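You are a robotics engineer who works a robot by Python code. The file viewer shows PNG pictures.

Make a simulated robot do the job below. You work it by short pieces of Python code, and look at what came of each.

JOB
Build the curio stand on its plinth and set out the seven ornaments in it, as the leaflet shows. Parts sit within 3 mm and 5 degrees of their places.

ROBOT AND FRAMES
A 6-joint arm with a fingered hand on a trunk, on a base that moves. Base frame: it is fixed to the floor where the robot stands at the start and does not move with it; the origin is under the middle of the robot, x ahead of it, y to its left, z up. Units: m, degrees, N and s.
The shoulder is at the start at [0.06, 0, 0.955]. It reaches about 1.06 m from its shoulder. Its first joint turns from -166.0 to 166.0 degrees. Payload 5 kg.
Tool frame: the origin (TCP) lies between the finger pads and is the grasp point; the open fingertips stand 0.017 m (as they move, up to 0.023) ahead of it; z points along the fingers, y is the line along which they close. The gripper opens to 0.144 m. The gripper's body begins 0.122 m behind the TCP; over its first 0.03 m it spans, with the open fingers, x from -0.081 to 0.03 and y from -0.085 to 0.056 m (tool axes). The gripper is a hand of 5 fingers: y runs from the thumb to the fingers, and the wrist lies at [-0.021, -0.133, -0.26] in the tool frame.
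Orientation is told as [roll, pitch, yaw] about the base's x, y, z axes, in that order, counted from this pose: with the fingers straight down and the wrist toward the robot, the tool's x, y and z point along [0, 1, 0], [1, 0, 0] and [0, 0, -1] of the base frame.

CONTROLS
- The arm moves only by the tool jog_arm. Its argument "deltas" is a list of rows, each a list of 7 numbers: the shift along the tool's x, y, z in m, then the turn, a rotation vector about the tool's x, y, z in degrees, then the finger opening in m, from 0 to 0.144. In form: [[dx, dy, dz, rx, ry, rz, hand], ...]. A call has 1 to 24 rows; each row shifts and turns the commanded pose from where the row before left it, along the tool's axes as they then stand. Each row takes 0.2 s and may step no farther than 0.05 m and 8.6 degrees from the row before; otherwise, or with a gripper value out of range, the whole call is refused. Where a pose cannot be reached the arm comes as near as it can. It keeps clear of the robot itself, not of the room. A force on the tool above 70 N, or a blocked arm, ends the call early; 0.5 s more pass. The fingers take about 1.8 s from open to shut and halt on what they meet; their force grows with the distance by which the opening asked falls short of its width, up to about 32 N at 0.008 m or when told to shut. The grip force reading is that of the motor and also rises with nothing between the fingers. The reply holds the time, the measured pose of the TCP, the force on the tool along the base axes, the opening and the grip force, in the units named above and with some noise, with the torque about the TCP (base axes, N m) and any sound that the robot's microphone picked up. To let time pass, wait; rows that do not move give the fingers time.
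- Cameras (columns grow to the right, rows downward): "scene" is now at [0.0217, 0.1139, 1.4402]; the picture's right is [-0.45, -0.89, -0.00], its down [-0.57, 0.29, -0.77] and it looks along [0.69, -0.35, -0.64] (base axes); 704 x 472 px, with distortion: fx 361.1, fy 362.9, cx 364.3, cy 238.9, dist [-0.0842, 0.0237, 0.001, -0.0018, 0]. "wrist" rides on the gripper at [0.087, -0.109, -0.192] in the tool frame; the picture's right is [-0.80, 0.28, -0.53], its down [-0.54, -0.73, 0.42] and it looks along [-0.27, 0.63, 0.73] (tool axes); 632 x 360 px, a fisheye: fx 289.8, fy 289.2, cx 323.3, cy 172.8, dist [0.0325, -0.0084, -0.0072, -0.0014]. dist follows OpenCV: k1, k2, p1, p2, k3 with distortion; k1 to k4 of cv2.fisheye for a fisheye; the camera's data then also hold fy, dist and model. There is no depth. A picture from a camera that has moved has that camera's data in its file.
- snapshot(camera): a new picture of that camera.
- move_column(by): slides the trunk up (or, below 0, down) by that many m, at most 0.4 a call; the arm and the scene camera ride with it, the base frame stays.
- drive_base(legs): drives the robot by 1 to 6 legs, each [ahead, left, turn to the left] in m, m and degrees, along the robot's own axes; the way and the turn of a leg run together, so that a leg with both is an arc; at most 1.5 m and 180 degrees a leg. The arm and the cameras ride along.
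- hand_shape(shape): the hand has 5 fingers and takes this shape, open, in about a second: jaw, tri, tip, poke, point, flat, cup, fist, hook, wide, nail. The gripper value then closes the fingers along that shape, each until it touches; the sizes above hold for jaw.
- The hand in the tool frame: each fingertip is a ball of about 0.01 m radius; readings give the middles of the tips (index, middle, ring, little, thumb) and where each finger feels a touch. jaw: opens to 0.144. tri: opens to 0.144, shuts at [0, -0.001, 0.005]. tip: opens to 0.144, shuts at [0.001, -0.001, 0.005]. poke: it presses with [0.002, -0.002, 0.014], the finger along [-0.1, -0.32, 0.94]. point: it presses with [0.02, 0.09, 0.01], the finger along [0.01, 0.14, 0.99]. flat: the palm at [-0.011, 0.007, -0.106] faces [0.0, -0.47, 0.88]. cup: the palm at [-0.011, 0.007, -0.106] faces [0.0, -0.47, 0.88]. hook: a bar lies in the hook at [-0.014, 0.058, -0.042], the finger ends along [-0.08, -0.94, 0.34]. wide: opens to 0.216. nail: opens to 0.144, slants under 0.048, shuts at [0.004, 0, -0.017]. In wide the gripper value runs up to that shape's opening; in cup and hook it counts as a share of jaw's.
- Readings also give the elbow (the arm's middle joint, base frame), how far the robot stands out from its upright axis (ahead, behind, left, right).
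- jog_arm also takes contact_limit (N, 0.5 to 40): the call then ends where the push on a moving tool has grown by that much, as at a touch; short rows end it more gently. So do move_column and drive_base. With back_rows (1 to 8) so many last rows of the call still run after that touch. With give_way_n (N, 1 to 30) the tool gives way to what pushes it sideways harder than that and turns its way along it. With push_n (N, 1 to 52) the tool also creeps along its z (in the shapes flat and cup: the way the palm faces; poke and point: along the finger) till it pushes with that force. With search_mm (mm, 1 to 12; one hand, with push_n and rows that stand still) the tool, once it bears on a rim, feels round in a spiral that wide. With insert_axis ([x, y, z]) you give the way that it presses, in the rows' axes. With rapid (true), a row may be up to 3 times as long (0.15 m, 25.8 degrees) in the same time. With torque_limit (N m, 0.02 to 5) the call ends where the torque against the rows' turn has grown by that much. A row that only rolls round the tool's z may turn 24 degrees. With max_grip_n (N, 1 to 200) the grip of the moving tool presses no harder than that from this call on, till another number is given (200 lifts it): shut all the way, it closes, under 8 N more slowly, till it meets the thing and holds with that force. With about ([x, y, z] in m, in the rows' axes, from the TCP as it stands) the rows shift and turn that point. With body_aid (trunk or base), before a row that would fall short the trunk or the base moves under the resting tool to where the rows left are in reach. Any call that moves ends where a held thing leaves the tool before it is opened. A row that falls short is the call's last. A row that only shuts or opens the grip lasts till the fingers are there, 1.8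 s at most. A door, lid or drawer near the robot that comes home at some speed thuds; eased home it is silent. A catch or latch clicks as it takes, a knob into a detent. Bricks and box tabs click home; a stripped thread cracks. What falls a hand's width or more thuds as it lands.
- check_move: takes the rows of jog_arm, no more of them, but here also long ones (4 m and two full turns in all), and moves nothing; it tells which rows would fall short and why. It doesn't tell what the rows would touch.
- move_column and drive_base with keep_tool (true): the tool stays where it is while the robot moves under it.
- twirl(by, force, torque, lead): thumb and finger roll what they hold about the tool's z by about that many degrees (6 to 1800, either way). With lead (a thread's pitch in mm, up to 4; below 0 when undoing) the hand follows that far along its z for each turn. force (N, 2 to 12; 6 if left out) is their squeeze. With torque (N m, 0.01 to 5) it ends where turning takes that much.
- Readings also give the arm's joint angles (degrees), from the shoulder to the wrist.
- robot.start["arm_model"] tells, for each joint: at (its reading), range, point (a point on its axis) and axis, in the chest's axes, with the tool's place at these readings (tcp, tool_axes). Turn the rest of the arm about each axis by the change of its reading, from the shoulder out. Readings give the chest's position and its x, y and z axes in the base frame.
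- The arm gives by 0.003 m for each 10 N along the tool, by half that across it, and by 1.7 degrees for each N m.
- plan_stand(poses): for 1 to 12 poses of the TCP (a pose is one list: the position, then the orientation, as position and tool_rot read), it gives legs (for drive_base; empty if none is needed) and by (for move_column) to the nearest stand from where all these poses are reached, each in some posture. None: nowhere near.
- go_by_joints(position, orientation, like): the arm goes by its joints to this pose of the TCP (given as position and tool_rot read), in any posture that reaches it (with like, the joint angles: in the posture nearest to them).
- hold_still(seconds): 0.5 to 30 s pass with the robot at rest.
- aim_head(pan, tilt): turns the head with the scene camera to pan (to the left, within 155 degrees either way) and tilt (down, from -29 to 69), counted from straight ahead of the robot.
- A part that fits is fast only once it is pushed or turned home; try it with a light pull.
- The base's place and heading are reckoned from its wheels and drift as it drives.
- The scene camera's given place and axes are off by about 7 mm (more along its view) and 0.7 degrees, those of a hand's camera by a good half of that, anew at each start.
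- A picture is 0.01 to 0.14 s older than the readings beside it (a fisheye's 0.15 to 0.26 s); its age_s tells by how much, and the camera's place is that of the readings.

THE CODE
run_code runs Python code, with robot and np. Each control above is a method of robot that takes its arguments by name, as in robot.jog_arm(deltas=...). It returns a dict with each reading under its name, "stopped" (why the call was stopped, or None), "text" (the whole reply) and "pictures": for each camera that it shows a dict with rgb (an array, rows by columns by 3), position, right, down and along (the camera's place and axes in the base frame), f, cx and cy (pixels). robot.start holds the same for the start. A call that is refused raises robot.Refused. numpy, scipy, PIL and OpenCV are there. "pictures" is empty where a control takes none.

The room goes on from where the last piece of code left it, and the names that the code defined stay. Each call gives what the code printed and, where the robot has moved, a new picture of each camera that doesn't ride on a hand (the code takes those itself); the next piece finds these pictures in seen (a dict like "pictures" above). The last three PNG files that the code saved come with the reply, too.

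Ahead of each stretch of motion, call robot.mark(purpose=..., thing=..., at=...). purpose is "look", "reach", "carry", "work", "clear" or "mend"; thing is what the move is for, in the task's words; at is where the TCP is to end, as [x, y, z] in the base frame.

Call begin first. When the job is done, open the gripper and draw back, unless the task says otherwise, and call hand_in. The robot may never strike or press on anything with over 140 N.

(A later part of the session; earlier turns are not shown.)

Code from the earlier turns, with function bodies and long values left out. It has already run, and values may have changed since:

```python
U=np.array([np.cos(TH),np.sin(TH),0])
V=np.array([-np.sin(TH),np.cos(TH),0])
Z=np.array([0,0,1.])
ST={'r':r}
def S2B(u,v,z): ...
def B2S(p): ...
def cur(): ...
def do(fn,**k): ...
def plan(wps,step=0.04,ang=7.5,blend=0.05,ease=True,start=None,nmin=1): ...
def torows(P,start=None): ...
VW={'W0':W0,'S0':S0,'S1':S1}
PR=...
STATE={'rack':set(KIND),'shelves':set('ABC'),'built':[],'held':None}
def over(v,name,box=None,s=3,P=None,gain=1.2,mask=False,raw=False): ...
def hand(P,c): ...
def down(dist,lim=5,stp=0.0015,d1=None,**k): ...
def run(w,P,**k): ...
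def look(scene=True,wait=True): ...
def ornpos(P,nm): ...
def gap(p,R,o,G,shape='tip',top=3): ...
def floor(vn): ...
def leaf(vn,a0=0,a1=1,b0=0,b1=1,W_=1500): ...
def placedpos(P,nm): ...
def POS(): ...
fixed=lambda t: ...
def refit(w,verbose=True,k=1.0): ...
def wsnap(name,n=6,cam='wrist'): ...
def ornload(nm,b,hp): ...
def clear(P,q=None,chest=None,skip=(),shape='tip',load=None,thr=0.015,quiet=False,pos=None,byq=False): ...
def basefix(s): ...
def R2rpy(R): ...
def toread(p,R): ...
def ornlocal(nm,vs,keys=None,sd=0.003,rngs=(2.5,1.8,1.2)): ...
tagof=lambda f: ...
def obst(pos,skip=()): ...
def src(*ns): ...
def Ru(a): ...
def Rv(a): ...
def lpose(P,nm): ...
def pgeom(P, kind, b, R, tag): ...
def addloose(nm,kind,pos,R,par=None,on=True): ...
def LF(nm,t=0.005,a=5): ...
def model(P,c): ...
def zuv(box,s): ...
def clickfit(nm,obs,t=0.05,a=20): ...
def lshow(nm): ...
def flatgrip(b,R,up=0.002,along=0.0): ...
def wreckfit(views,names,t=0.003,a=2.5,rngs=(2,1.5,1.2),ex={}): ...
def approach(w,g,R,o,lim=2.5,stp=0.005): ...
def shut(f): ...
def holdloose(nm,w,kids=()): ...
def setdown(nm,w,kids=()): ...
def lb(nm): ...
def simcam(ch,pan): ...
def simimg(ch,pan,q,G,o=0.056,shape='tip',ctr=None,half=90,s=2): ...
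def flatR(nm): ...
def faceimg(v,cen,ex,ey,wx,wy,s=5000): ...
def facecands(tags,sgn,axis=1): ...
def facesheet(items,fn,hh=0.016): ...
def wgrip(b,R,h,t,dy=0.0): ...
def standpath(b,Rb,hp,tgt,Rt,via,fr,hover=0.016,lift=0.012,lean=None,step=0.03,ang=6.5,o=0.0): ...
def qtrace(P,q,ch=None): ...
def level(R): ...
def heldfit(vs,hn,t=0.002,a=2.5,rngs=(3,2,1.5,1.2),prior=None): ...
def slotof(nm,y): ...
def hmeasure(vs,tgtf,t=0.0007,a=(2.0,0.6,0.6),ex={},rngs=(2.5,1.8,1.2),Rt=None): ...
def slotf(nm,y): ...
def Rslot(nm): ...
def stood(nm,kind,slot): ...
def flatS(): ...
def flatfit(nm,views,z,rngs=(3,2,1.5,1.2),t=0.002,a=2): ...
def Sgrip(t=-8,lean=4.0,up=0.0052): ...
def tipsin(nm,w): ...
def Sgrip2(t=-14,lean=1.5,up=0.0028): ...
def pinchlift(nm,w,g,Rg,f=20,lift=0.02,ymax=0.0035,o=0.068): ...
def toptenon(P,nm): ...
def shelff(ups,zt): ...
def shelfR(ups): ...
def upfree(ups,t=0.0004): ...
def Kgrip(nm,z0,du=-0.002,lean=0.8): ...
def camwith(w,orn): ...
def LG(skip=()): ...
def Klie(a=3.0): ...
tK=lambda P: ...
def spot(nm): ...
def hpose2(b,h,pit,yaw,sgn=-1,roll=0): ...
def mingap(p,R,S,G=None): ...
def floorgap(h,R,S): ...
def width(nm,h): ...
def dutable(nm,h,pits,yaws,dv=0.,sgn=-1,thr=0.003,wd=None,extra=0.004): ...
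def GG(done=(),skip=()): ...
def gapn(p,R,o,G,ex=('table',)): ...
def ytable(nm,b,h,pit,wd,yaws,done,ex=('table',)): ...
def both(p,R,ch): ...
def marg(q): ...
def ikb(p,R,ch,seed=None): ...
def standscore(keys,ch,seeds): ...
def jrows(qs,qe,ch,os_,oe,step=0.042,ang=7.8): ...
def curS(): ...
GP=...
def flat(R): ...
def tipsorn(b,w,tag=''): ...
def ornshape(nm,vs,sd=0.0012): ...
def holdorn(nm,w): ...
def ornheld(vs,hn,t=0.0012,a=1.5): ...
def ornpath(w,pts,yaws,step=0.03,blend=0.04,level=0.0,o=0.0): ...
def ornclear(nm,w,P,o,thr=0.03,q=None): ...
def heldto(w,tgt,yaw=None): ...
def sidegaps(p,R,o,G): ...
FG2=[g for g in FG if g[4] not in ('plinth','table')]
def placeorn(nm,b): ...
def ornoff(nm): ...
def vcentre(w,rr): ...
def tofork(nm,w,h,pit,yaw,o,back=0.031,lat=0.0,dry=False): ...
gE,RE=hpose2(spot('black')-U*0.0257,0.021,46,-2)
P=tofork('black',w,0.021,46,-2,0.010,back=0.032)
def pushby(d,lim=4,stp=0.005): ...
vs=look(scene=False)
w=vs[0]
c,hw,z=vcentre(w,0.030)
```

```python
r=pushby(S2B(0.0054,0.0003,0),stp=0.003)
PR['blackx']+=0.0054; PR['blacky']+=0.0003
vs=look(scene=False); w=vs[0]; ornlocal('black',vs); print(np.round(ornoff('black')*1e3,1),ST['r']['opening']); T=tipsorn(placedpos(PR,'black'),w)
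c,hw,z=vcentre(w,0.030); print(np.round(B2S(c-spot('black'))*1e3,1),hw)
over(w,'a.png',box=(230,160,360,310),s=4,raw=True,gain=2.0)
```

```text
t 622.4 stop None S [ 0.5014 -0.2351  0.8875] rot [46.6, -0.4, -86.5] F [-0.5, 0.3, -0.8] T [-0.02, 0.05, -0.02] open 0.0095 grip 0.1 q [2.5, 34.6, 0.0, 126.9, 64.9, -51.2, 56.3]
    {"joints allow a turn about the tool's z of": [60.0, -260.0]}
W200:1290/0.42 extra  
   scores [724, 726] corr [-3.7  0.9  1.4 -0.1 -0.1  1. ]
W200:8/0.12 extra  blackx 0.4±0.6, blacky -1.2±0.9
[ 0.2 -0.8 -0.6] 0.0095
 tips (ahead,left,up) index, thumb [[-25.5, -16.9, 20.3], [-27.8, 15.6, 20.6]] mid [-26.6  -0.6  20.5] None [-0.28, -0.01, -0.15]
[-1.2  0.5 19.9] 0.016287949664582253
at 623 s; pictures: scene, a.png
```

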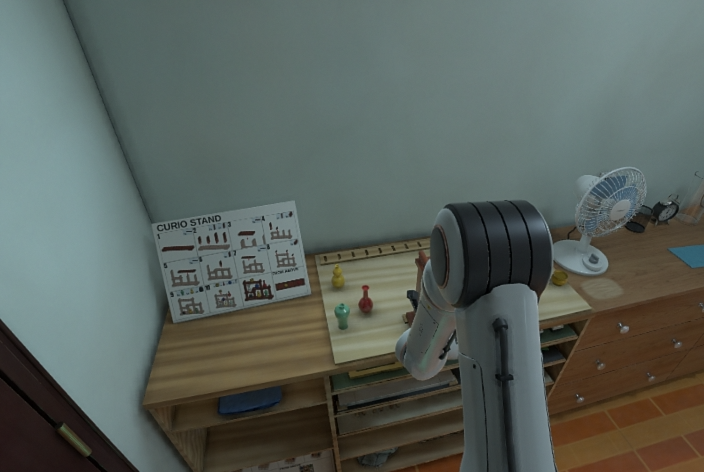

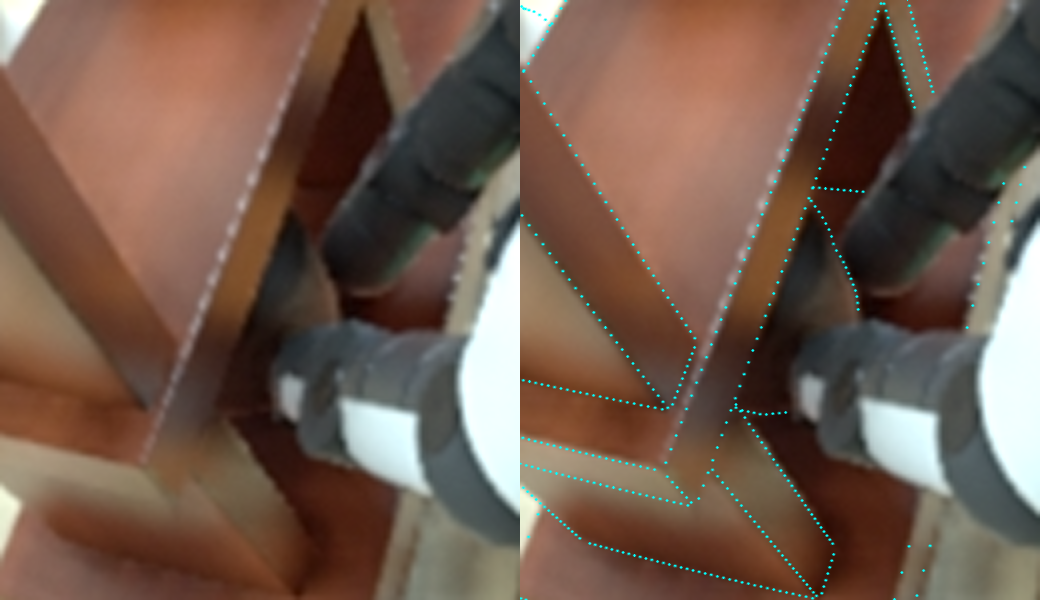

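```python
ph,Rh=hand(PR,VW[w]); gG,RG=hpose2(ornpos(PR,'green'),*GP['green'],-6)
hv=gG-flat(RG)*0.042+Z*0.008
P=[(ph-U*0.004,Rh,0.010)]+plan([(ph-U*0.07+Z*0.006,Rh,0.010),(S2B(0.44,-0.14,0.90),Rh,0.03),(hv-flat(RG)*0.04+Z*0.008,RG,0.05),(hv,RG,0.05)],start=(ph-U*0.004,Rh),step=0.035,blend=0.04)
q,best,em=clear(P[1:],thr=0.03); clear([(gG,RG,0.046)],q,thr=0.03)
if em<1e-3 and min(v[0] for v in best.values())>0.006:
    robot.mark(purpose='clear',thing='black jar',at=[float(x) for x in P[3][0]])
    run(w,P[:3])
    robot.mark(purpose='reach',thing='green vase',at=[float(x) for x in gG])
    r=run(P[2][:2],P[3:])
    vs=look(); w=vs[0]
    ornshape('green',['W186','S189','S190',w]); 
    over(w,'a.png',s=2,gain=1.4); over(vs[1],'b.png',box=(370,240,570,380),s=5,gain=1.7)
```

```text
n 12 ik err 0.0000 q end [-31  44   0 109 113 -66  47] q4 109..138 q5 60..113 q6 -66..-51 q7 47..63 max step 7 | thumb/plinth 8@0, index/plinth 11@0, thumb/black 17@0, index/black 19@0, little/table 21@11, thumb/y1 23@0, thumb/table 23@11, index/y2 23@0, index/table 25@11, thumb/green 27@11, index/green 27@11
n 1 ik err 0.0000 q end [-29  48   0 101 113 -65  43] q4 101..101 q5 113..113 q6 -64..-64 q7 42..42 max step 0 | thumb/green 9@0, index/green 10@0, little/table 13@0, thumb/table 15@0, index/table 17@0, middle/green 18@0, ring/table 26@0
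t 624.1 stop None S [ 0.4451 -0.2341  0.8938] rot [46.5, -0.5, -86.5] F [0.2, 1.1, -0.4] T [0.04, -0.01, 0.02] open 0.0095 grip 0.1 q [3.6, 29.8, 0.0, 136.4, 61.2, -54.6, 62.5]
    {"joints allow a turn about the tool's z of": [70.0, -270.0]}
t 626.6 stop None S [0.5422 0.0279 0.8794] rot [48.0, -0.1, -91.0] F [0.5, 0.2, 0.0] T [-0.02, 0.0, 0.01] open 0.0487 grip 0.1 q [-31.6, 44.2, 0.0, 108.2, 114.4, -66.0, 46.6]
    {"joints allow a turn about the tool's z of": [70.0, -260.0]}
W201:596/0.40 extra  
   scores [398, 395] corr [-2.1  3.4 -1.  -0.8  0.4 -1.8]
W186:77/0.50 S189:86/0.19 S190:85/0.26 W201:90/0.35 extra  greenr0 14.7±0.1, greenr1 13.6±1.2, greenr2 13.1±0.3, greenr3 13.9±0.2, greenr4 14.8±0.2, greenr5 17.2±0.2, greenr6 20.3±0.1, greenr7 21.4±0.2, greenr8 21.0±0.2, greenr9 16.1±0.3, greenr10 7.2±1.1, greenr11 6.0±0.9, greenr12 7.0±0.1, greenH 83.1±0.1, greenu 588.2±0.1, greenv 18.9±0.1
at 627 s; pictures: scene, a.png, b.png
```

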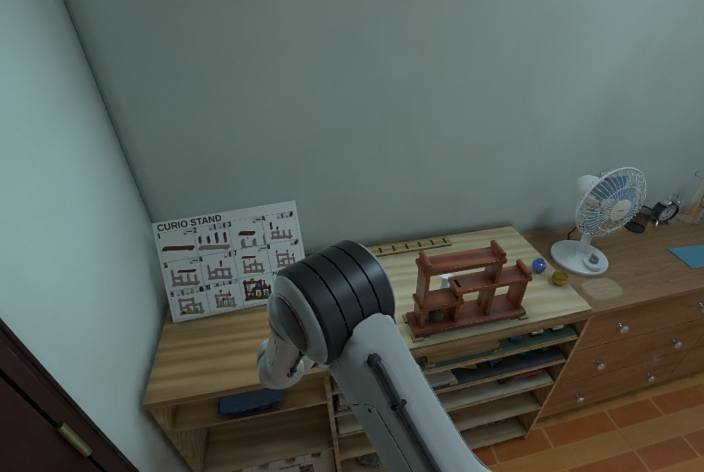

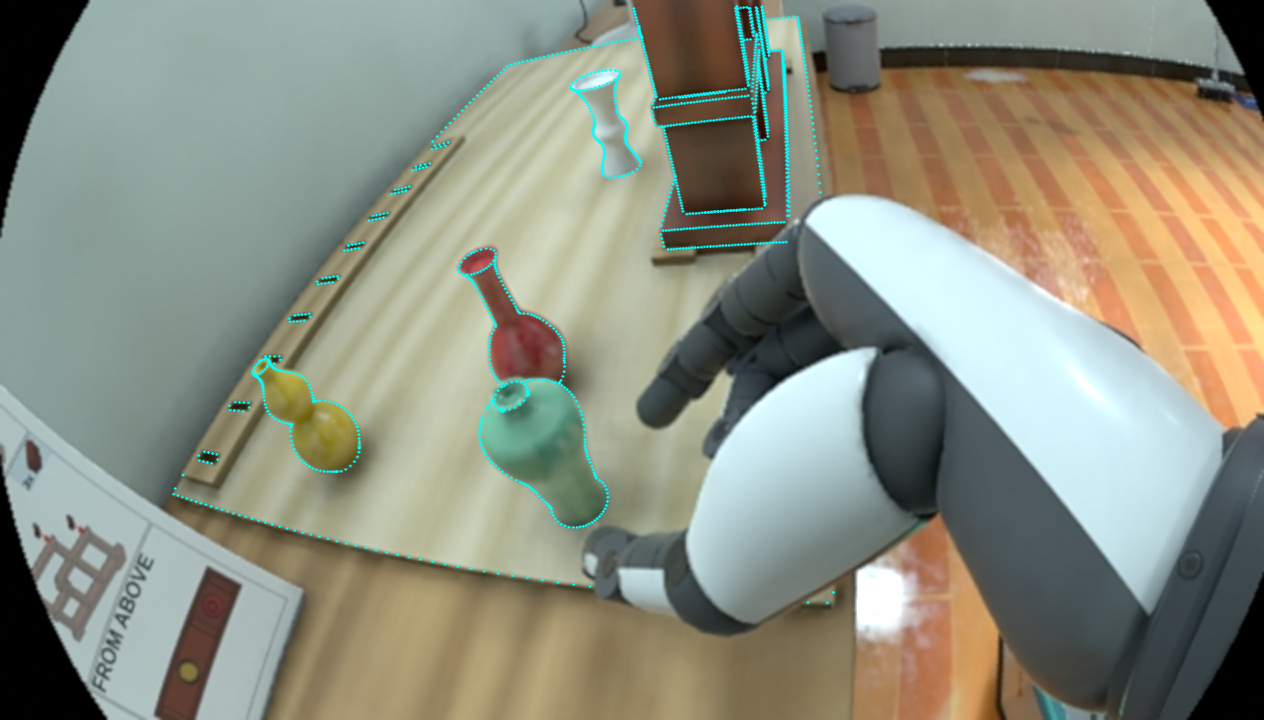

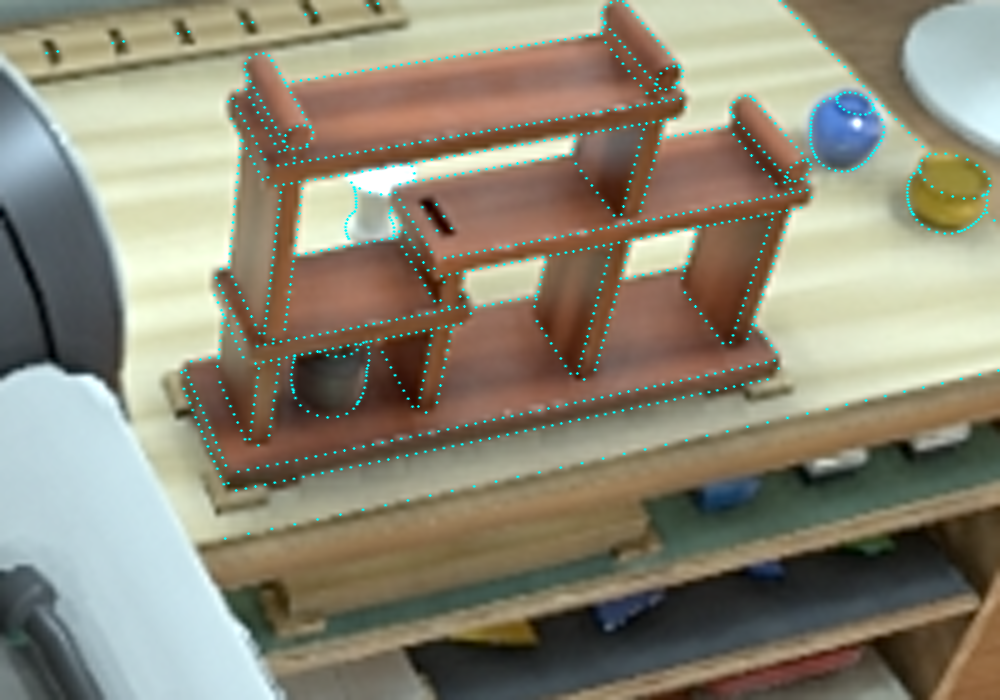

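```python
def toorn(nm,w,yaw,o1,o2,ahead=0.0,left=0.0):
    b=ornpos(PR,nm); g,Rg=hpose2(b,*GP[nm],yaw); g=g+flat(Rg)*ahead+np.cross(Z,flat(Rg))*left
    ph,Rh=hand(PR,VW[w])
    P=plan([(g-flat(Rg)*0.018+Z*0.002,Rg,o1),(g,Rg,o2)],start=(ph,Rh),step=0.012,blend=0.01)
    q,best,em=clear(P,thr=0.012); assert min([v[0] for v in best.values()]+[1])>0.003
    r=run(w,P)
    vs=look(scene=False); w=vs[0]; ornlocal(nm,vs); T=tipsorn(ornpos(PR,nm),w); return w,T
w,T=toorn('green',w,-6,0.046,0.044,ahead=0.0005)
over(w,'a.png',box=(230,150,390,320),s=4,raw=True,gain=1.5)
```

```text
n 5 ik err 0.0000 q end [-29  49   0 101 113 -65  42] q4 100..107 q5 113..114 q6 -65..-64 q7 42..45 max step 1 | thumb/green 8@4, index/green 9@4
t 628.5 stop None S [0.5833 0.0217 0.8701] rot [48.4, -0.2, -90.9] F [0.2, -0.2, 0.1] T [0.02, 0.02, 0.02] open 0.0435 grip 0.1 q [-29.3, 48.5, 0.0, 101.2, 113.6, -65.3, 43.4]
    {"joints allow a turn about the tool's z of": [60.0, -260.0]}
W202:427/0.37 extra  
   scores [293, 294] corr [-2.4  2.1 -1.4 -0.5  0.3  0.5]
W202:80/0.59 extra  greenu 588.0±0.1, greenv 19.2±0.1
 tips (ahead,left,up) index, thumb [[-0.2, -34.1, 26.9], [0.1, 32.9, 27.5]] mid [-0.  -0.6 27.2] None [0.21, 0.39, 0.69]
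at 629 s; pictures: scene, a.png
```

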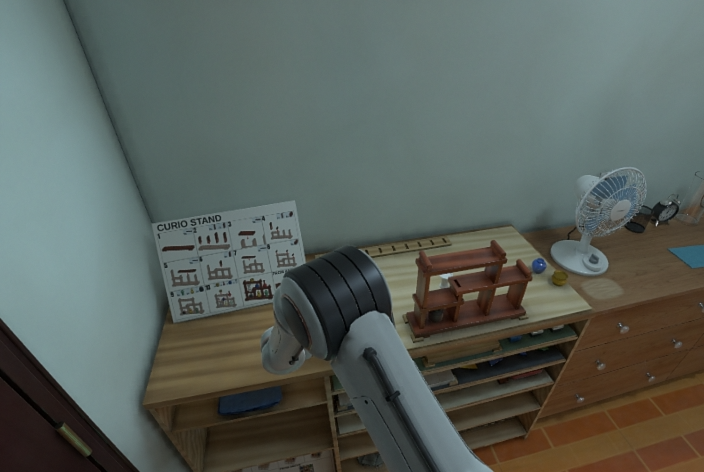

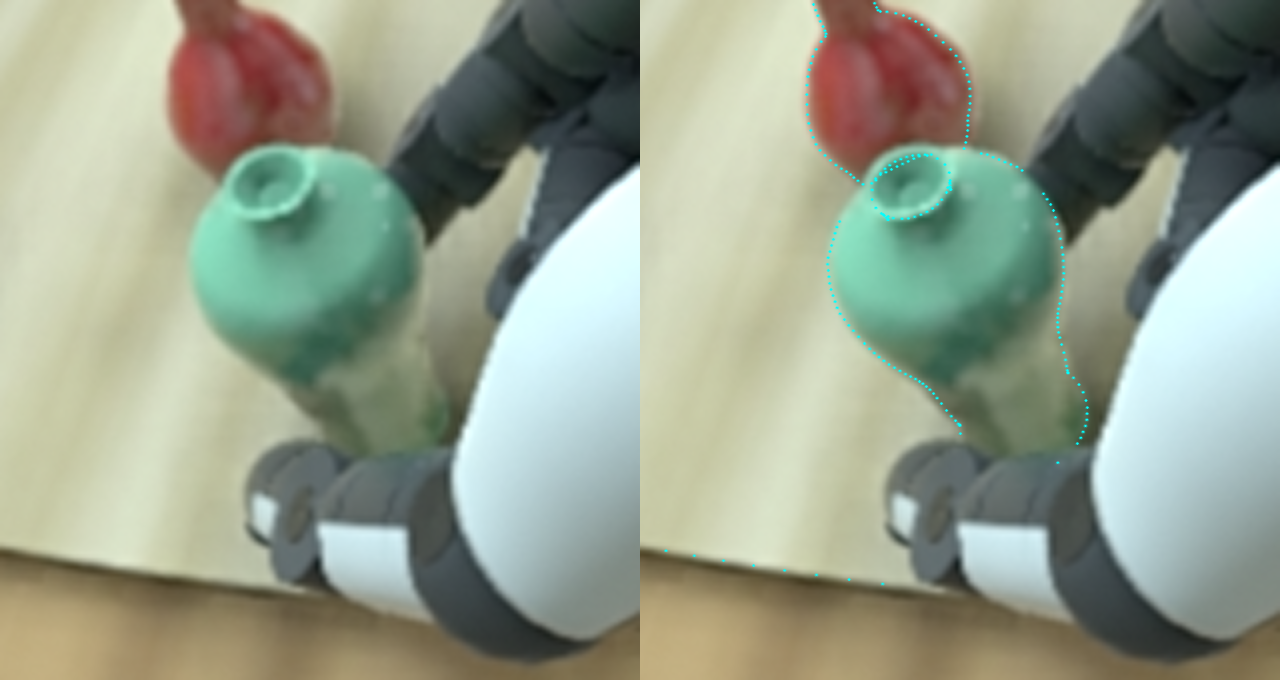

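```python
def graborn(nm,w,f,zs=(0.003,0.011,0.022,0.03)):
    r=shut(f); hn=holdorn(nm,w)
    p,R=cur(); r=do(robot.jog_arm,deltas=torows([(p+Z*d,R,0.) for d in zs]))
    vs=look(scene=False); w=vs[0]; b,Rb=ornheld(vs,hn); return w,hn
w,hn=graborn('green',w,12)
over(w,'a.png',box=(230,150,390,320),s=4,raw=True,gain=1.5)
s=spot('green')
o_=ST['r']['opening']+0.009
for du in (0.026,0.028,0.030,0.032):
    for yaw in (-4,-2,0):
        print(du,yaw,[ (dv,[float(x) for x in sidegaps(*heldto(w,s-U*du+V*dv*1e-3,yaw),o_,FG2)]) for dv in (-2,-1,0)])
```

```text
t 630.7 stop None S [0.5833 0.0217 0.8699] rot [48.4, -0.1, -90.7] F [-0.3, -0.1, -0.4] T [0.04, 0.0, -0.01] open 0.0281 grip 12.1 q [-29.3, 48.5, 0.0, 101.2, 113.5, -65.3, 43.4]
    {'mean force': [-0.01, 0.07, 0.07], 'touch': [[0.0013, 0.0165, 0.0051], None, None, None, [0.0016, -0.0149, 0.0029]], "joints allow a turn about the tool's z of": [60.0, -260.0]}
   tips [[0.001, 0.0243, 0.0048], [-0.0114, -0.0056, -0.0772], [-0.0356, -0.0098, -0.0881], [-0.0508, -0.0091, -0.0963], [0.0003, -0.0235, 0.0042]] [('touch', [[0.0013, 0.0165, 0.0051], None, None, None, [0.0016, -0.0149, 0.0029]])]
t 632.0 stop None S [0.5834 0.022  0.9022] rot [48.2, 0.0, -90.8] F [0.5, -0.1, -0.7] T [0.02, -0.03, 0.0] open 0.0281 grip 11.2 q [-29.2, 44.4, 0.0, 102.8, 115.3, -65.5, 40.3]
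    {'touch': [[0.0008, 0.0167, 0.0043], None, None, None, [0.001, -0.0148, 0.0029]], "joints allow a turn about the tool's z of": [60.0, -260.0]}
W203:419/0.34 extra  
   scores [298, 299] corr [-1.9  2.8 -1.   0.8  0.6 -0.8]
W203:81/0.36 extra  g18x -0.8±0.2, g18y -1.1±0.2, g18z 0.3±0.4, g18u_a 0.33±0.26, g18v_a -0.08±0.20
  base at [586.5  17.8 871.4] tilt (about u,v) [ 0.4 -0.1] open 0.0281 [[0.0009, 0.0169, 0.0054], None, None, None, [0.0023, -0.0152, 0.003]] [-0.03, 0.15, -0.5]
 tips (ahead,left,up) index, thumb [[0.9, -24.8, 28.3], [-0.1, 23.0, 28.1]] mid [ 0.4 -0.9 28.2] [[0.0009, 0.0169, 0.0054], None, None, None, [0.0023, -0.0152, 0.003]] [-0.03, 0.15, -0.5]
0.026 -4 [(-2, [-0.5, -0.2, 37.4]), (-1, [-1.3, 0.5, 37.8]), (0, [-2.0, 1.2, 38.2])]
0.026 -2 [(-2, [0.5, -1.3, 36.0]), (-1, [-0.2, -0.6, 36.4]), (0, [-0.9, 0.1, 36.7])]
0.026 0 [(-2, [1.7, -2.4, 34.6]), (-1, [1.0, -1.7, 34.9]), (0, [0.4, -0.9, 35.3])]
0.028 -4 [(-2, [0.8, 1.5, 39.3]), (-1, [0.1, 2.0, 39.7]), (0, [-0.5, 2.6, 40.0])]
0.028 -2 [(-2, [1.9, 0.2, 37.9]), (-1, [1.3, 0.8, 38.3]), (0, [0.7, 1.5, 38.6])]
0.028 0 [(-2, [3.2, -0.9, 36.5]), (-1, [2.6, -0.3, 36.8]), (0, [1.8, 0.4, 37.1])]
0.03 -4 [(-2, [2.3, 2.6, 41.2]), (-1, [1.7, 3.5, 41.5]), (0, [1.1, 4.2, 41.9])]
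0.03 -2 [(-2, [3.5, 1.9, 39.8]), (-1, [2.9, 2.5, 40.2]), (0, [2.1, 3.0, 40.5])]
0.03 0 [(-2, [4.5, 0.7, 38.5]), (-1, [3.7, 1.3, 38.7]), (0, [2.9, 1.9, 39.0])]
0.032 -4 [(-2, [3.9, 3.9, 43.1]), (-1, [3.2, 4.7, 43.4]), (0, [2.4, 5.4, 43.8])]
0.032 -2 [(-2, [4.8, 3.1, 41.8]), (-1, [4.0, 3.8, 42.1]), (0, [3.2, 4.6, 42.4])]
0.032 0 [(-2, [5.7, 2.3, 40.4]), (-1, [4.9, 3.0, 40.7]), (0, [4.1, 3.5, 40.9])]
at 632 s; pictures: scene, a.png
```

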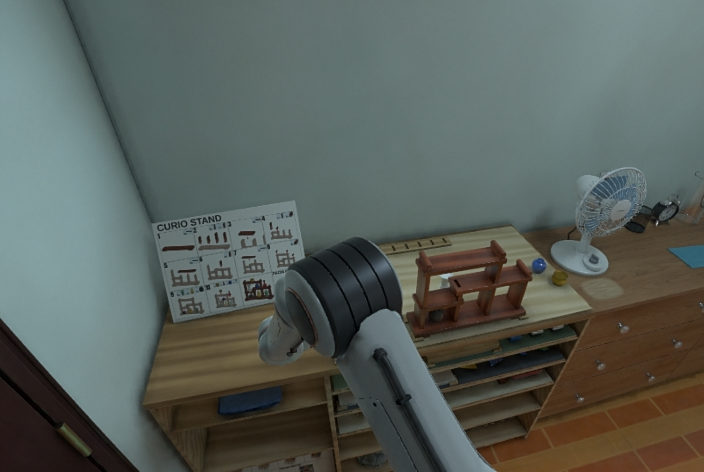

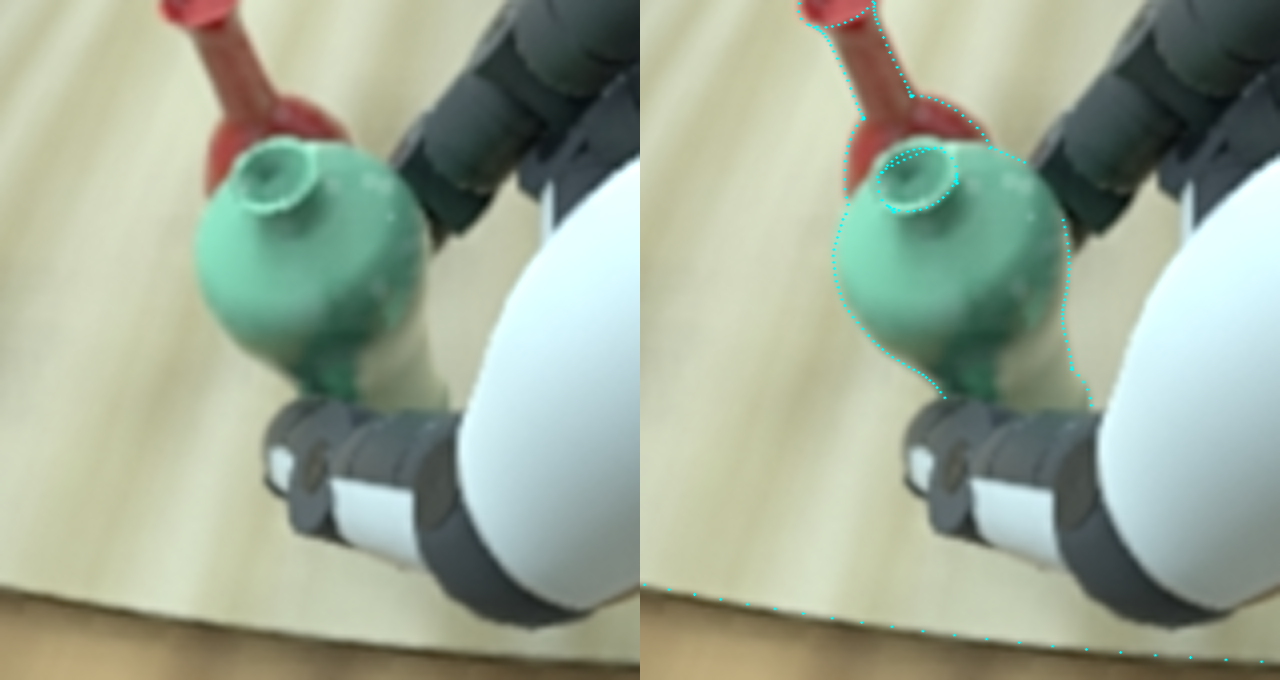

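```python
P=ornpath(w,[S2B(0.445,-0.03,0.882),S2B(0.44,-0.425,0.882),s-U*0.054+Z*0.007-V*0.001],[-5,-2,-2],step=0.035,blend=0.06)
q,best,em=ornclear('green',w,P,0.028,thr=0.035)
if em<1e-3 and min(v[0] for v in best.values())>0.005:
    robot.mark(purpose='carry',thing='green vase',at=[float(x) for x in P[-1][0]+U*0.024-Z*0.007])
    r=run(w,P)
    vs=look(); w=vs[0]; b,Rb=ornheld(vs,hn,t=0.0007,a=1.5); print(np.round(B2S(b-s)*1e3,1))
    over(w,'a.png',s=2,gain=1.4); over(vs[1],'b.png',box=(370,240,570,380),s=5,gain=1.5)
```

```text
n 18 ik err 0.0000 q end [ 30  37   0 119  29 -40  63] q4 106..138 q5 28..113 q6 -65..-40 q7 42..65 max step 7 | load/plinth 7@17, thumb/y3 18@17, index/y4 21@17, thumb/plinth 22@17, index/plinth 25@17, load/yB 28@17, load/y4 29@17, load/y3 31@17, load/table 31@17
t 637.1 stop None S [ 0.4797 -0.4359  0.9013] rot [48.2, -0.1, -86.6] F [-0.6, -0.7, -1.0] T [0.0, 0.03, 0.0] open 0.0282 grip 11.6 q [29.1, 37.1, 0.0, 118.8, 30.0, -40.5, 62.9]
    {'touch': [[0.001, 0.0167, 0.0048], None, None, None, [0.0009, -0.0154, 0.0027]], "joints allow a turn about the tool's z of": [20.0, -270.0]}
W204:746/0.42 extra  
   scores [435, 434] corr [-3.1  3.2  0.9 -0.6  0.5  0.1]
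W204:73/0.39 S204:0/0.00 extra  g18x 0.5±0.2, g18y -1.4±0.3, g18z 0.6±0.3, g18u_a 0.97±0.34, g18v_a -0.62±0.22
  base at [ 485.6 -438.4  870.6] tilt (about u,v) [ 1.1 -0.6] open 0.0282 [[0.0009, 0.0172, 0.0049], None, None, None, [0.001, -0.0153, 0.0033]] [-0.07, -0.09, -0.97]
 tips (ahead,left,up) index, thumb [[-0.7, -24.9, 27.9], [-1.1, 22.7, 29.4]] mid [-0.9 -1.1 28.6] [[0.0009, 0.0172, 0.0049], None, None, None, [0.001, -0.0153, 0.0033]] [-0.07, -0.09, -0.97]
[-47.8  -0.7   6.2]
at 638 s; pictures: scene, a.png, b.png
```

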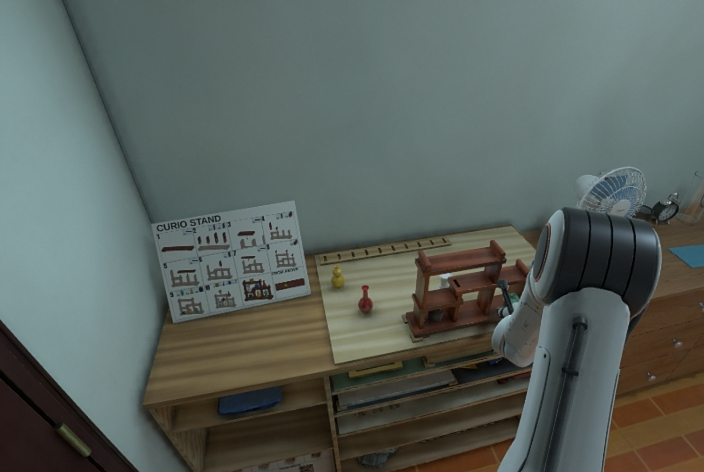

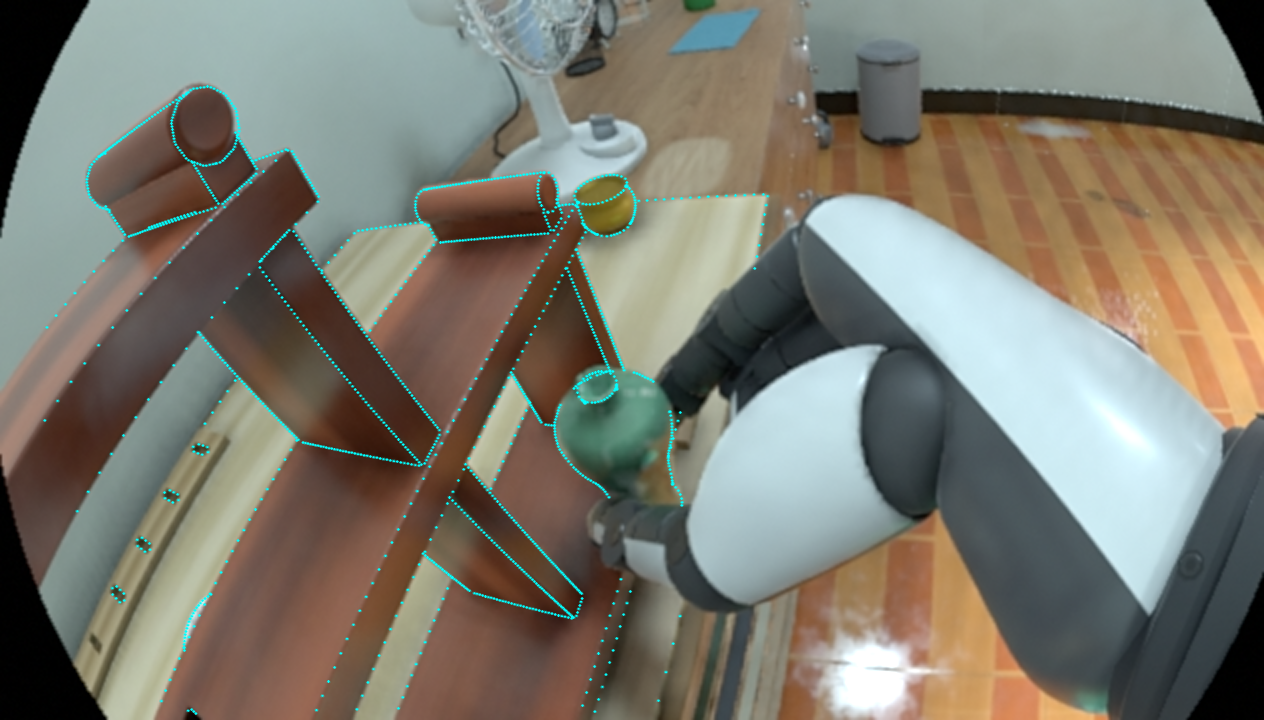

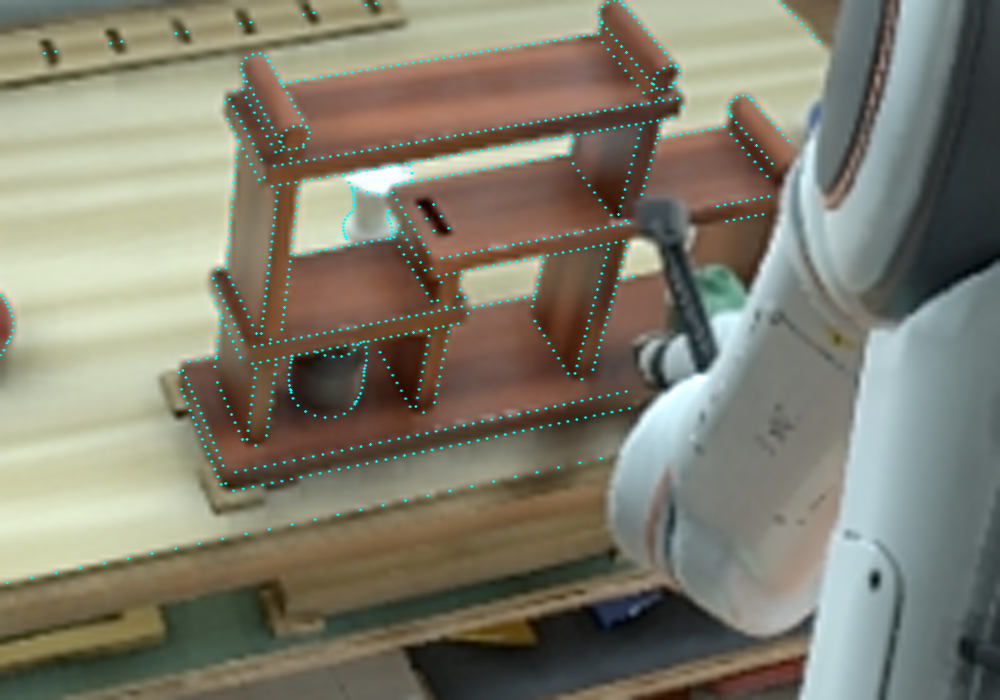

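```python
def setin(nm,w,du,dv,yaw,o,up=0.004,mingap_=1.0):
    s=spot(nm); g,Rg=heldto(w,s-U*du+V*dv+Z*up,yaw)
    print('planned gaps',[float(x) for x in sidegaps(g-Z*up,Rg,o,FG2)])
    r=approach(w,g,Rg,0.0,lim=2.5,stp=0.005)
    vs=look(scene=False); w=vs[0]; b,Rb=ornheld(vs,STATE['hname'],t=0.0005,a=0.7); d=B2S(b-s); print(np.round(d*1e3,1),[float(x) for x in sidegaps(*hand(PR,VW[w]),o,FG2)])
    e=np.array([-du-d[0],dv-d[1],0]); 
    if np.abs(e).max()>0.003: print('off; not lowering'); return w,b
    r=down(d[2]+0.003,lim=2.0,stp=0.0015,d1=tuple(e))
    vs=look(scene=False); w=vs[0]; b,Rb=ornheld(vs,STATE['hname'],t=0.0005,a=0.7); print(np.round(B2S(b-s)*1e3,1),[float(x) for x in sidegaps(*hand(PR,VW[w]),o,FG2)])
    return w,b
w,b=setin('green',w,0.0295,-0.0005,-2,0.035)
over(w,'a.png',box=(230,150,390,340),s=4,raw=True,gain=1.7)
```

```text
planned gaps [4.0, 4.2, 41.4]
t 638.9 stop None S [ 0.4969 -0.4347  0.8986] rot [48.2, -0.1, -86.6] F [0.0, -0.6, -0.8] T [-0.01, 0.01, -0.03] open 0.0283 grip 12.0 q [28.0, 38.5, 0.0, 116.1, 32.0, -39.3, 61.0]
    {'touch': [[0.0013, 0.0171, 0.0053], None, None, None, [0.0013, -0.0153, 0.0034]], "joints allow a turn about the tool's z of": [20.0, -270.0]}
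W205:769/0.55 extra  
   scores [403, 404] corr [-3.1 -0.1 -0.7  0.6 -0.3 -0.7]
W205:71/0.62 extra  g18x -0.3±0.2, g18y -2.0±0.2, g18z 0.7±0.2, g18u_a 0.56±0.26, g18v_a -0.26±0.23
  base at [ 502.  -439.7  868.3] tilt (about u,v) [ 0.6 -0.3] open 0.0283 [[0.0005, 0.0173, 0.0047], None, None, None, [0.0014, -0.0154, 0.0027]] [-0.15, -0.29, -0.57]
 tips (ahead,left,up) index, thumb [[0.3, -24.0, 27.9], [-0.2, 23.6, 29.3]] mid [ 0.1 -0.2 28.6] [[0.0005, 0.0173, 0.0047], None, None, None, [0.0014, -0.0154, 0.0027]] [-0.15, -0.29, -0.57]
[-31.4  -2.1   4. ] [5.1, 4.4, 41.9]
t 641.1 stop stopped in row 6: the force on the tool changed by as much as was asked; the commanded pose now lies on the row's line, as far along as the tool got S [ 0.5    -0.4329  0.894 ] rot [48.2, -0.1, -86.6] F [-0.6, 0.7, 0.0] T [0.01, -0.01, 0.0] open 0.0283 grip 11.9 q [27.7, 39.4, 0.0, 115.7, 32.4, -39.8, 61.2]
    {'touch': [[0.0013, 0.0174, 0.0055], None, None, None, [0.0016, -0.0152, 0.0028]], "joints allow a turn about the tool's z of": [20.0, -270.0], 'stopped in row 6': "the force on the tool changed by as much as was asked; the commanded pose now lies on the row's line, as far along as the tool got"}
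    moved [ 3.3  1.7 -4.7]
W206:802/0.50 extra  
   scores [436, 433] corr [-4.   2.1  0.  -1.4 -0.1  0.7]
W206:75/0.54 extra  g18x -1.0±0.2, g18y -2.1±0.2, g18z 0.7±0.2, g18u_a 0.38±0.29, g18v_a 0.22±0.21
  base at [ 502.3 -438.   863.9] tilt (about u,v) [0.5 0.3] open 0.0283 [[0.0004, 0.0173, 0.0041], None, None, None, [0.0014, -0.0156, 0.0034]] [-0.01, 0.32, 0.54]
 tips (ahead,left,up) index, thumb [[1.3, -23.8, 27.9], [0.8, 23.8, 29.3]] mid [ 1.   0.  28.6] [[0.0004, 0.0173, 0.0041], None, None, None, [0.0014, -0.0156, 0.0034]] [-0.01, 0.32, 0.54]
[-31.2  -0.4  -0.4] [2.9, 4.6, 41.4]
at 642 s; pictures: scene, a.png
```

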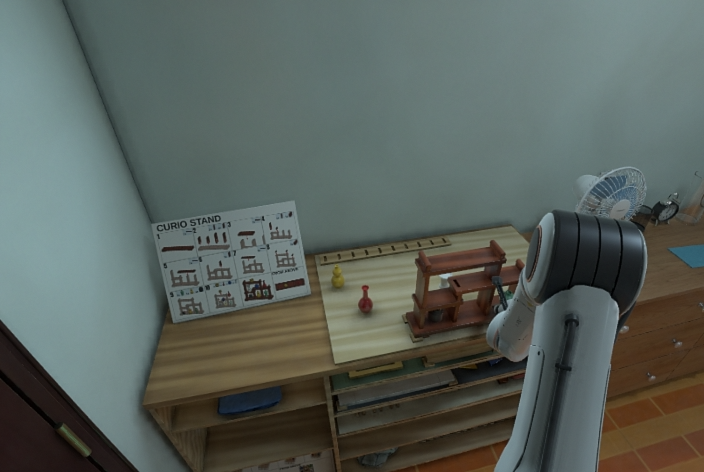

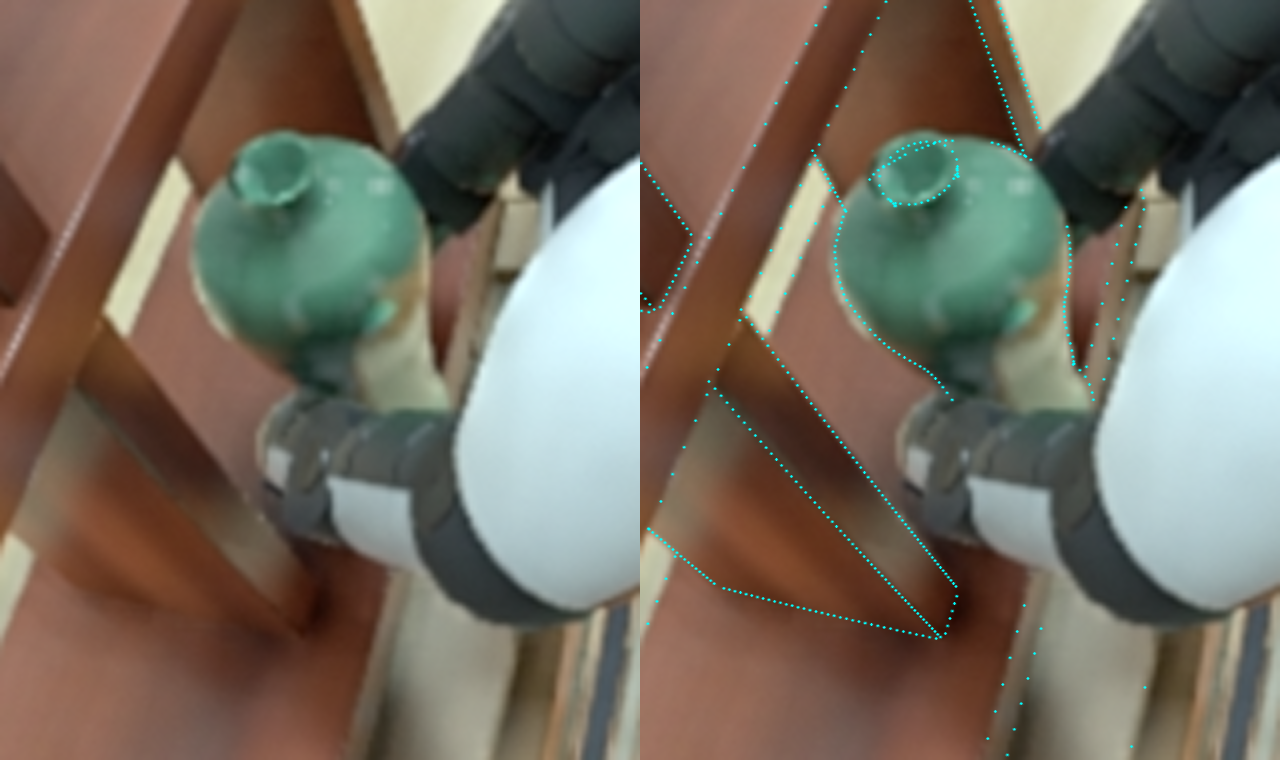

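```python
p,R=cur(); r=do(robot.jog_arm,deltas=torows([(p,R,0.036),(p,R,0.036)])); ST['o']=0.036
placeorn('green',b+U*0.001)
vs=look(scene=False); w=vs[0]; ornlocal('green',vs); print(np.round(ornoff('green')*1e3,1),ST['r']['opening']); T=tipsorn(placedpos(PR,'green'),w)
over(w,'a.png',box=(230,150,390,340),s=4,raw=True,gain=1.7)
for o in (0.0,0.003,0.006):
    hw=(o+0.021)/2; bk=np.sqrt(0.0233**2-hw**2)
    for yaw in (-4,-2,0):
        gE,RE=hpose2(spot('green')-U*bk,0.0185,48,yaw); print(o,yaw,round(bk,4),[float(x) for x in sidegaps(gE,RE,o,FG2)],gap(gE,RE,o,[g for g in GG(('black','green')) if g[4] in('green','plinth','table')],top=3))
```

```text
t 643.1 stop None S [ 0.499  -0.4337  0.8938] rot [48.2, -0.1, -86.6] F [0.3, -0.4, -0.1] T [0.02, 0.02, -0.02] open 0.0365 grip 0.0 q [27.7, 39.3, 0.0, 115.8, 32.2, -39.9, 61.4]
    {'mean force': [0.12, 0.08, 0.43], "joints allow a turn about the tool's z of": [20.0, -270.0]}
W207:798/0.48 extra  
   scores [438, 435] corr [-3.8  1.9  0.1 -1.1 -0.1  0.6]
W207:70/0.79 extra  greenx -30.9±0.1, greeny -0.5±0.1
[-31.4  -0.3  -0.3] 0.0365
 tips (ahead,left,up) index, thumb [[1.2, -27.4, 26.3], [0.3, 29.4, 27.3]] mid [ 0.7  1.  26.8] None [0.14, 0.12, -0.18]
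0.0 -4 0.0208 [9.2, 11.4, 35.2] [(np.float64(-2.6), 'thumbtip', 'green'), (np.float64(4.2), 'thumbtip', 'plinth'), (np.float64(29.0), 'thumbtip', 'table')]
0.0 -2 0.0208 [10.3, 10.2, 33.7] [(np.float64(-2.2), 'thumbtip', 'green'), (np.float64(4.2), 'thumbtip', 'plinth'), (np.float64(29.0), 'thumbtip', 'table')]
0.0 0 0.0208 [11.4, 9.0, 32.2] [(np.float64(-1.8), 'thumbtip', 'green'), (np.float64(4.2), 'thumbtip', 'plinth'), (np.float64(29.0), 'thumbtip', 'table')]
0.003 -4 0.02 [7.4, 9.9, 34.4] [(np.float64(-2.3), 'thumbtip', 'green'), (np.float64(4.2), 'thumbtip', 'plinth'), (np.float64(29.0), 'thumbtip', 'table')]
0.003 -2 0.02 [8.6, 9.0, 33.0] [(np.float64(-1.9), 'thumbtip', 'green'), (np.float64(4.2), 'thumbtip', 'plinth'), (np.float64(29.0), 'thumbtip', 'table')]
0.003 0 0.02 [9.8, 7.7, 31.5] [(np.float64(-1.4), 'thumbtip', 'green'), (np.float64(4.2), 'thumbtip', 'plinth'), (np.float64(29.0), 'thumbtip', 'table')]
0.006 -4 0.019 [5.6, 8.5, 33.6] [(np.float64(-2.0), 'thumbtip', 'green'), (np.float64(4.2), 'thumbtip', 'plinth'), (np.float64(29.0), 'thumbtip', 'table')]
0.006 -2 0.019 [6.8, 7.5, 32.1] [(np.float64(-1.5), 'thumbtip', 'green'), (np.float64(4.2), 'thumbtip', 'plinth'), (np.float64(29.0), 'thumbtip', 'table')]
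0.006 0 0.019 [8.0, 6.4, 30.6] [(np.float64(-1.1), 'indextip', 'green'), (np.float64(4.2), 'thumbtip', 'plinth'), (np.float64(29.0), 'thumbtip', 'table')]
at 644 s; pictures: scene, a.png
```

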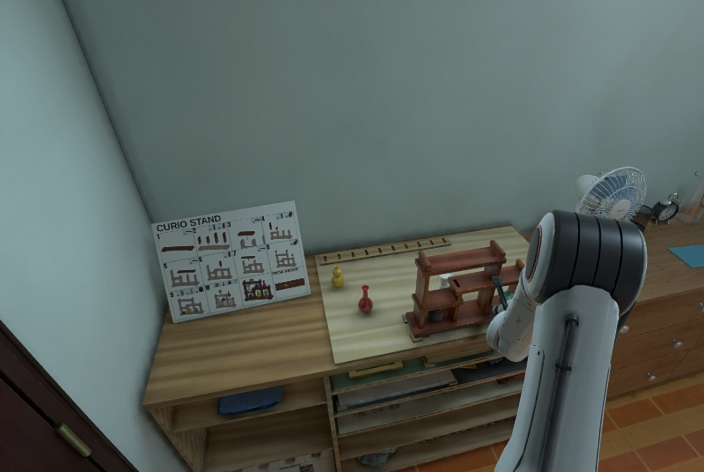

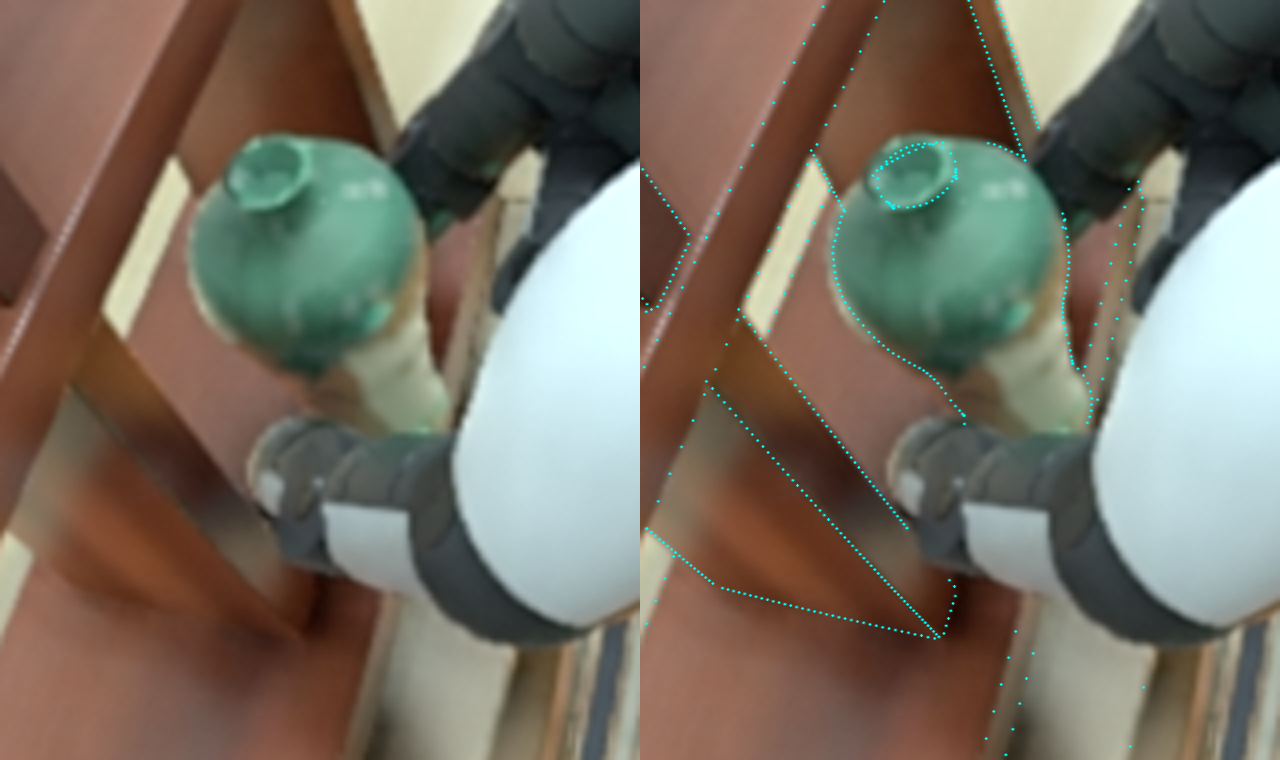

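```python
robot.mark(purpose='work',thing='green vase',at=[float(x) for x in spot('green')-U*0.024+Z*0.022])
P=tofork('green',w,0.019,48,-2,0.006,back=0.028)
vs=look(scene=False); w=vs[0]; ornlocal('green',vs); print(np.round(ornoff('green')*1e3,1),ST['r']['opening']); T=tipsorn(placedpos(PR,'green'),w)
c,hw,z=vcentre(w,0.0245); d=B2S(c-spot('green')); print(np.round(d*1e3,1),hw)
over(w,'b.png',box=(210,130,390,340),s=3,raw=True,gain=1.7)
if abs(d[1])<0.003 and 0.0165<d[2]<0.022:
    gp=ornoff('green')[0]-d[0]
    r=pushby(S2B(gp+0.007,-d[1]*0.5,0),stp=0.003)
    PR['greenx']+=0.007
    vs=look(scene=False); w=vs[0]; ornlocal('green',vs); print(np.round(ornoff('green')*1e3,1),ST['r']['opening']); T=tipsorn(placedpos(PR,'green'),w)
    c,hw,z=vcentre(w,0.0245); d=B2S(c-spot('green')); print(np.round(d*1e3,1),hw)
    over(w,'a.png',box=(210,130,390,340),s=3,raw=True,gain=1.7)
```

```text
n 6 ik err 0.0000 q end [ 30  39   0 119  29 -42  65] q4 115..119 q5 28..31 q6 -42..-39 q7 61..64 max step 1 | index/green 4@0, thumb/y3 5@0, thumb/green 6@4, index/y4 7@0
t 645.3 stop None S [ 0.4684 -0.4328  0.8848] rot [48.5, 0.0, -86.7] F [0.2, 0.5, 0.2] T [0.0, 0.0, 0.0] open 0.0106 grip 10.1 q [29.7, 38.6, 0.0, 119.7, 28.8, -43.1, 65.4]
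    {"joints allow a turn about the tool's z of": [30.0, -270.0]}
W208:837/0.45 extra  
   scores [475, 473] corr [-3.6  0.5 -1.1  0.2 -0.2 -0.4]
W208:75/0.92 extra  greenx -30.3±0.1, greeny -1.3±0.1
[-30.8  -1.1  -0.3] 0.007
 tips (ahead,left,up) index, thumb [[-27.2, -8.3, 20.5], [-29.0, 11.2, 20.7]] mid [-28.1   1.4  20.6] None [-0.1, -0.06, -0.04]
[-36.4   2.6  20.3] 0.009790725112303028
t 647.3 stop None S [ 0.4819 -0.435   0.886 ] rot [48.3, -0.1, -86.7] F [-0.3, -1.1, 0.1] T [-0.02, 0.02, -0.03] open 0.0061 grip 3.5 q [29.0, 39.4, 0.0, 117.8, 30.0, -41.9, 63.9]
    {"joints allow a turn about the tool's z of": [30.0, -270.0]}
W209:796/0.43 extra  
   scores [438, 452] corr [-2.9  1.2 -1.7 -1.6  0.6 -0.6]
W209:85/0.58 extra  greenx -22.7±0.1, greeny -0.8±0.1
[-23.2  -0.6  -0.3] 0.0043
 tips (ahead,left,up) index, thumb [[-22.5, -11.8, 21.1], [-24.7, 8.8, 20.0]] mid [-23.6  -1.5  20.6] None [-0.12, -0.39, 0.01]
[-24.7   0.3  20.3] 0.010358946909844286
at 648 s; pictures: scene, b.png, a.png
```

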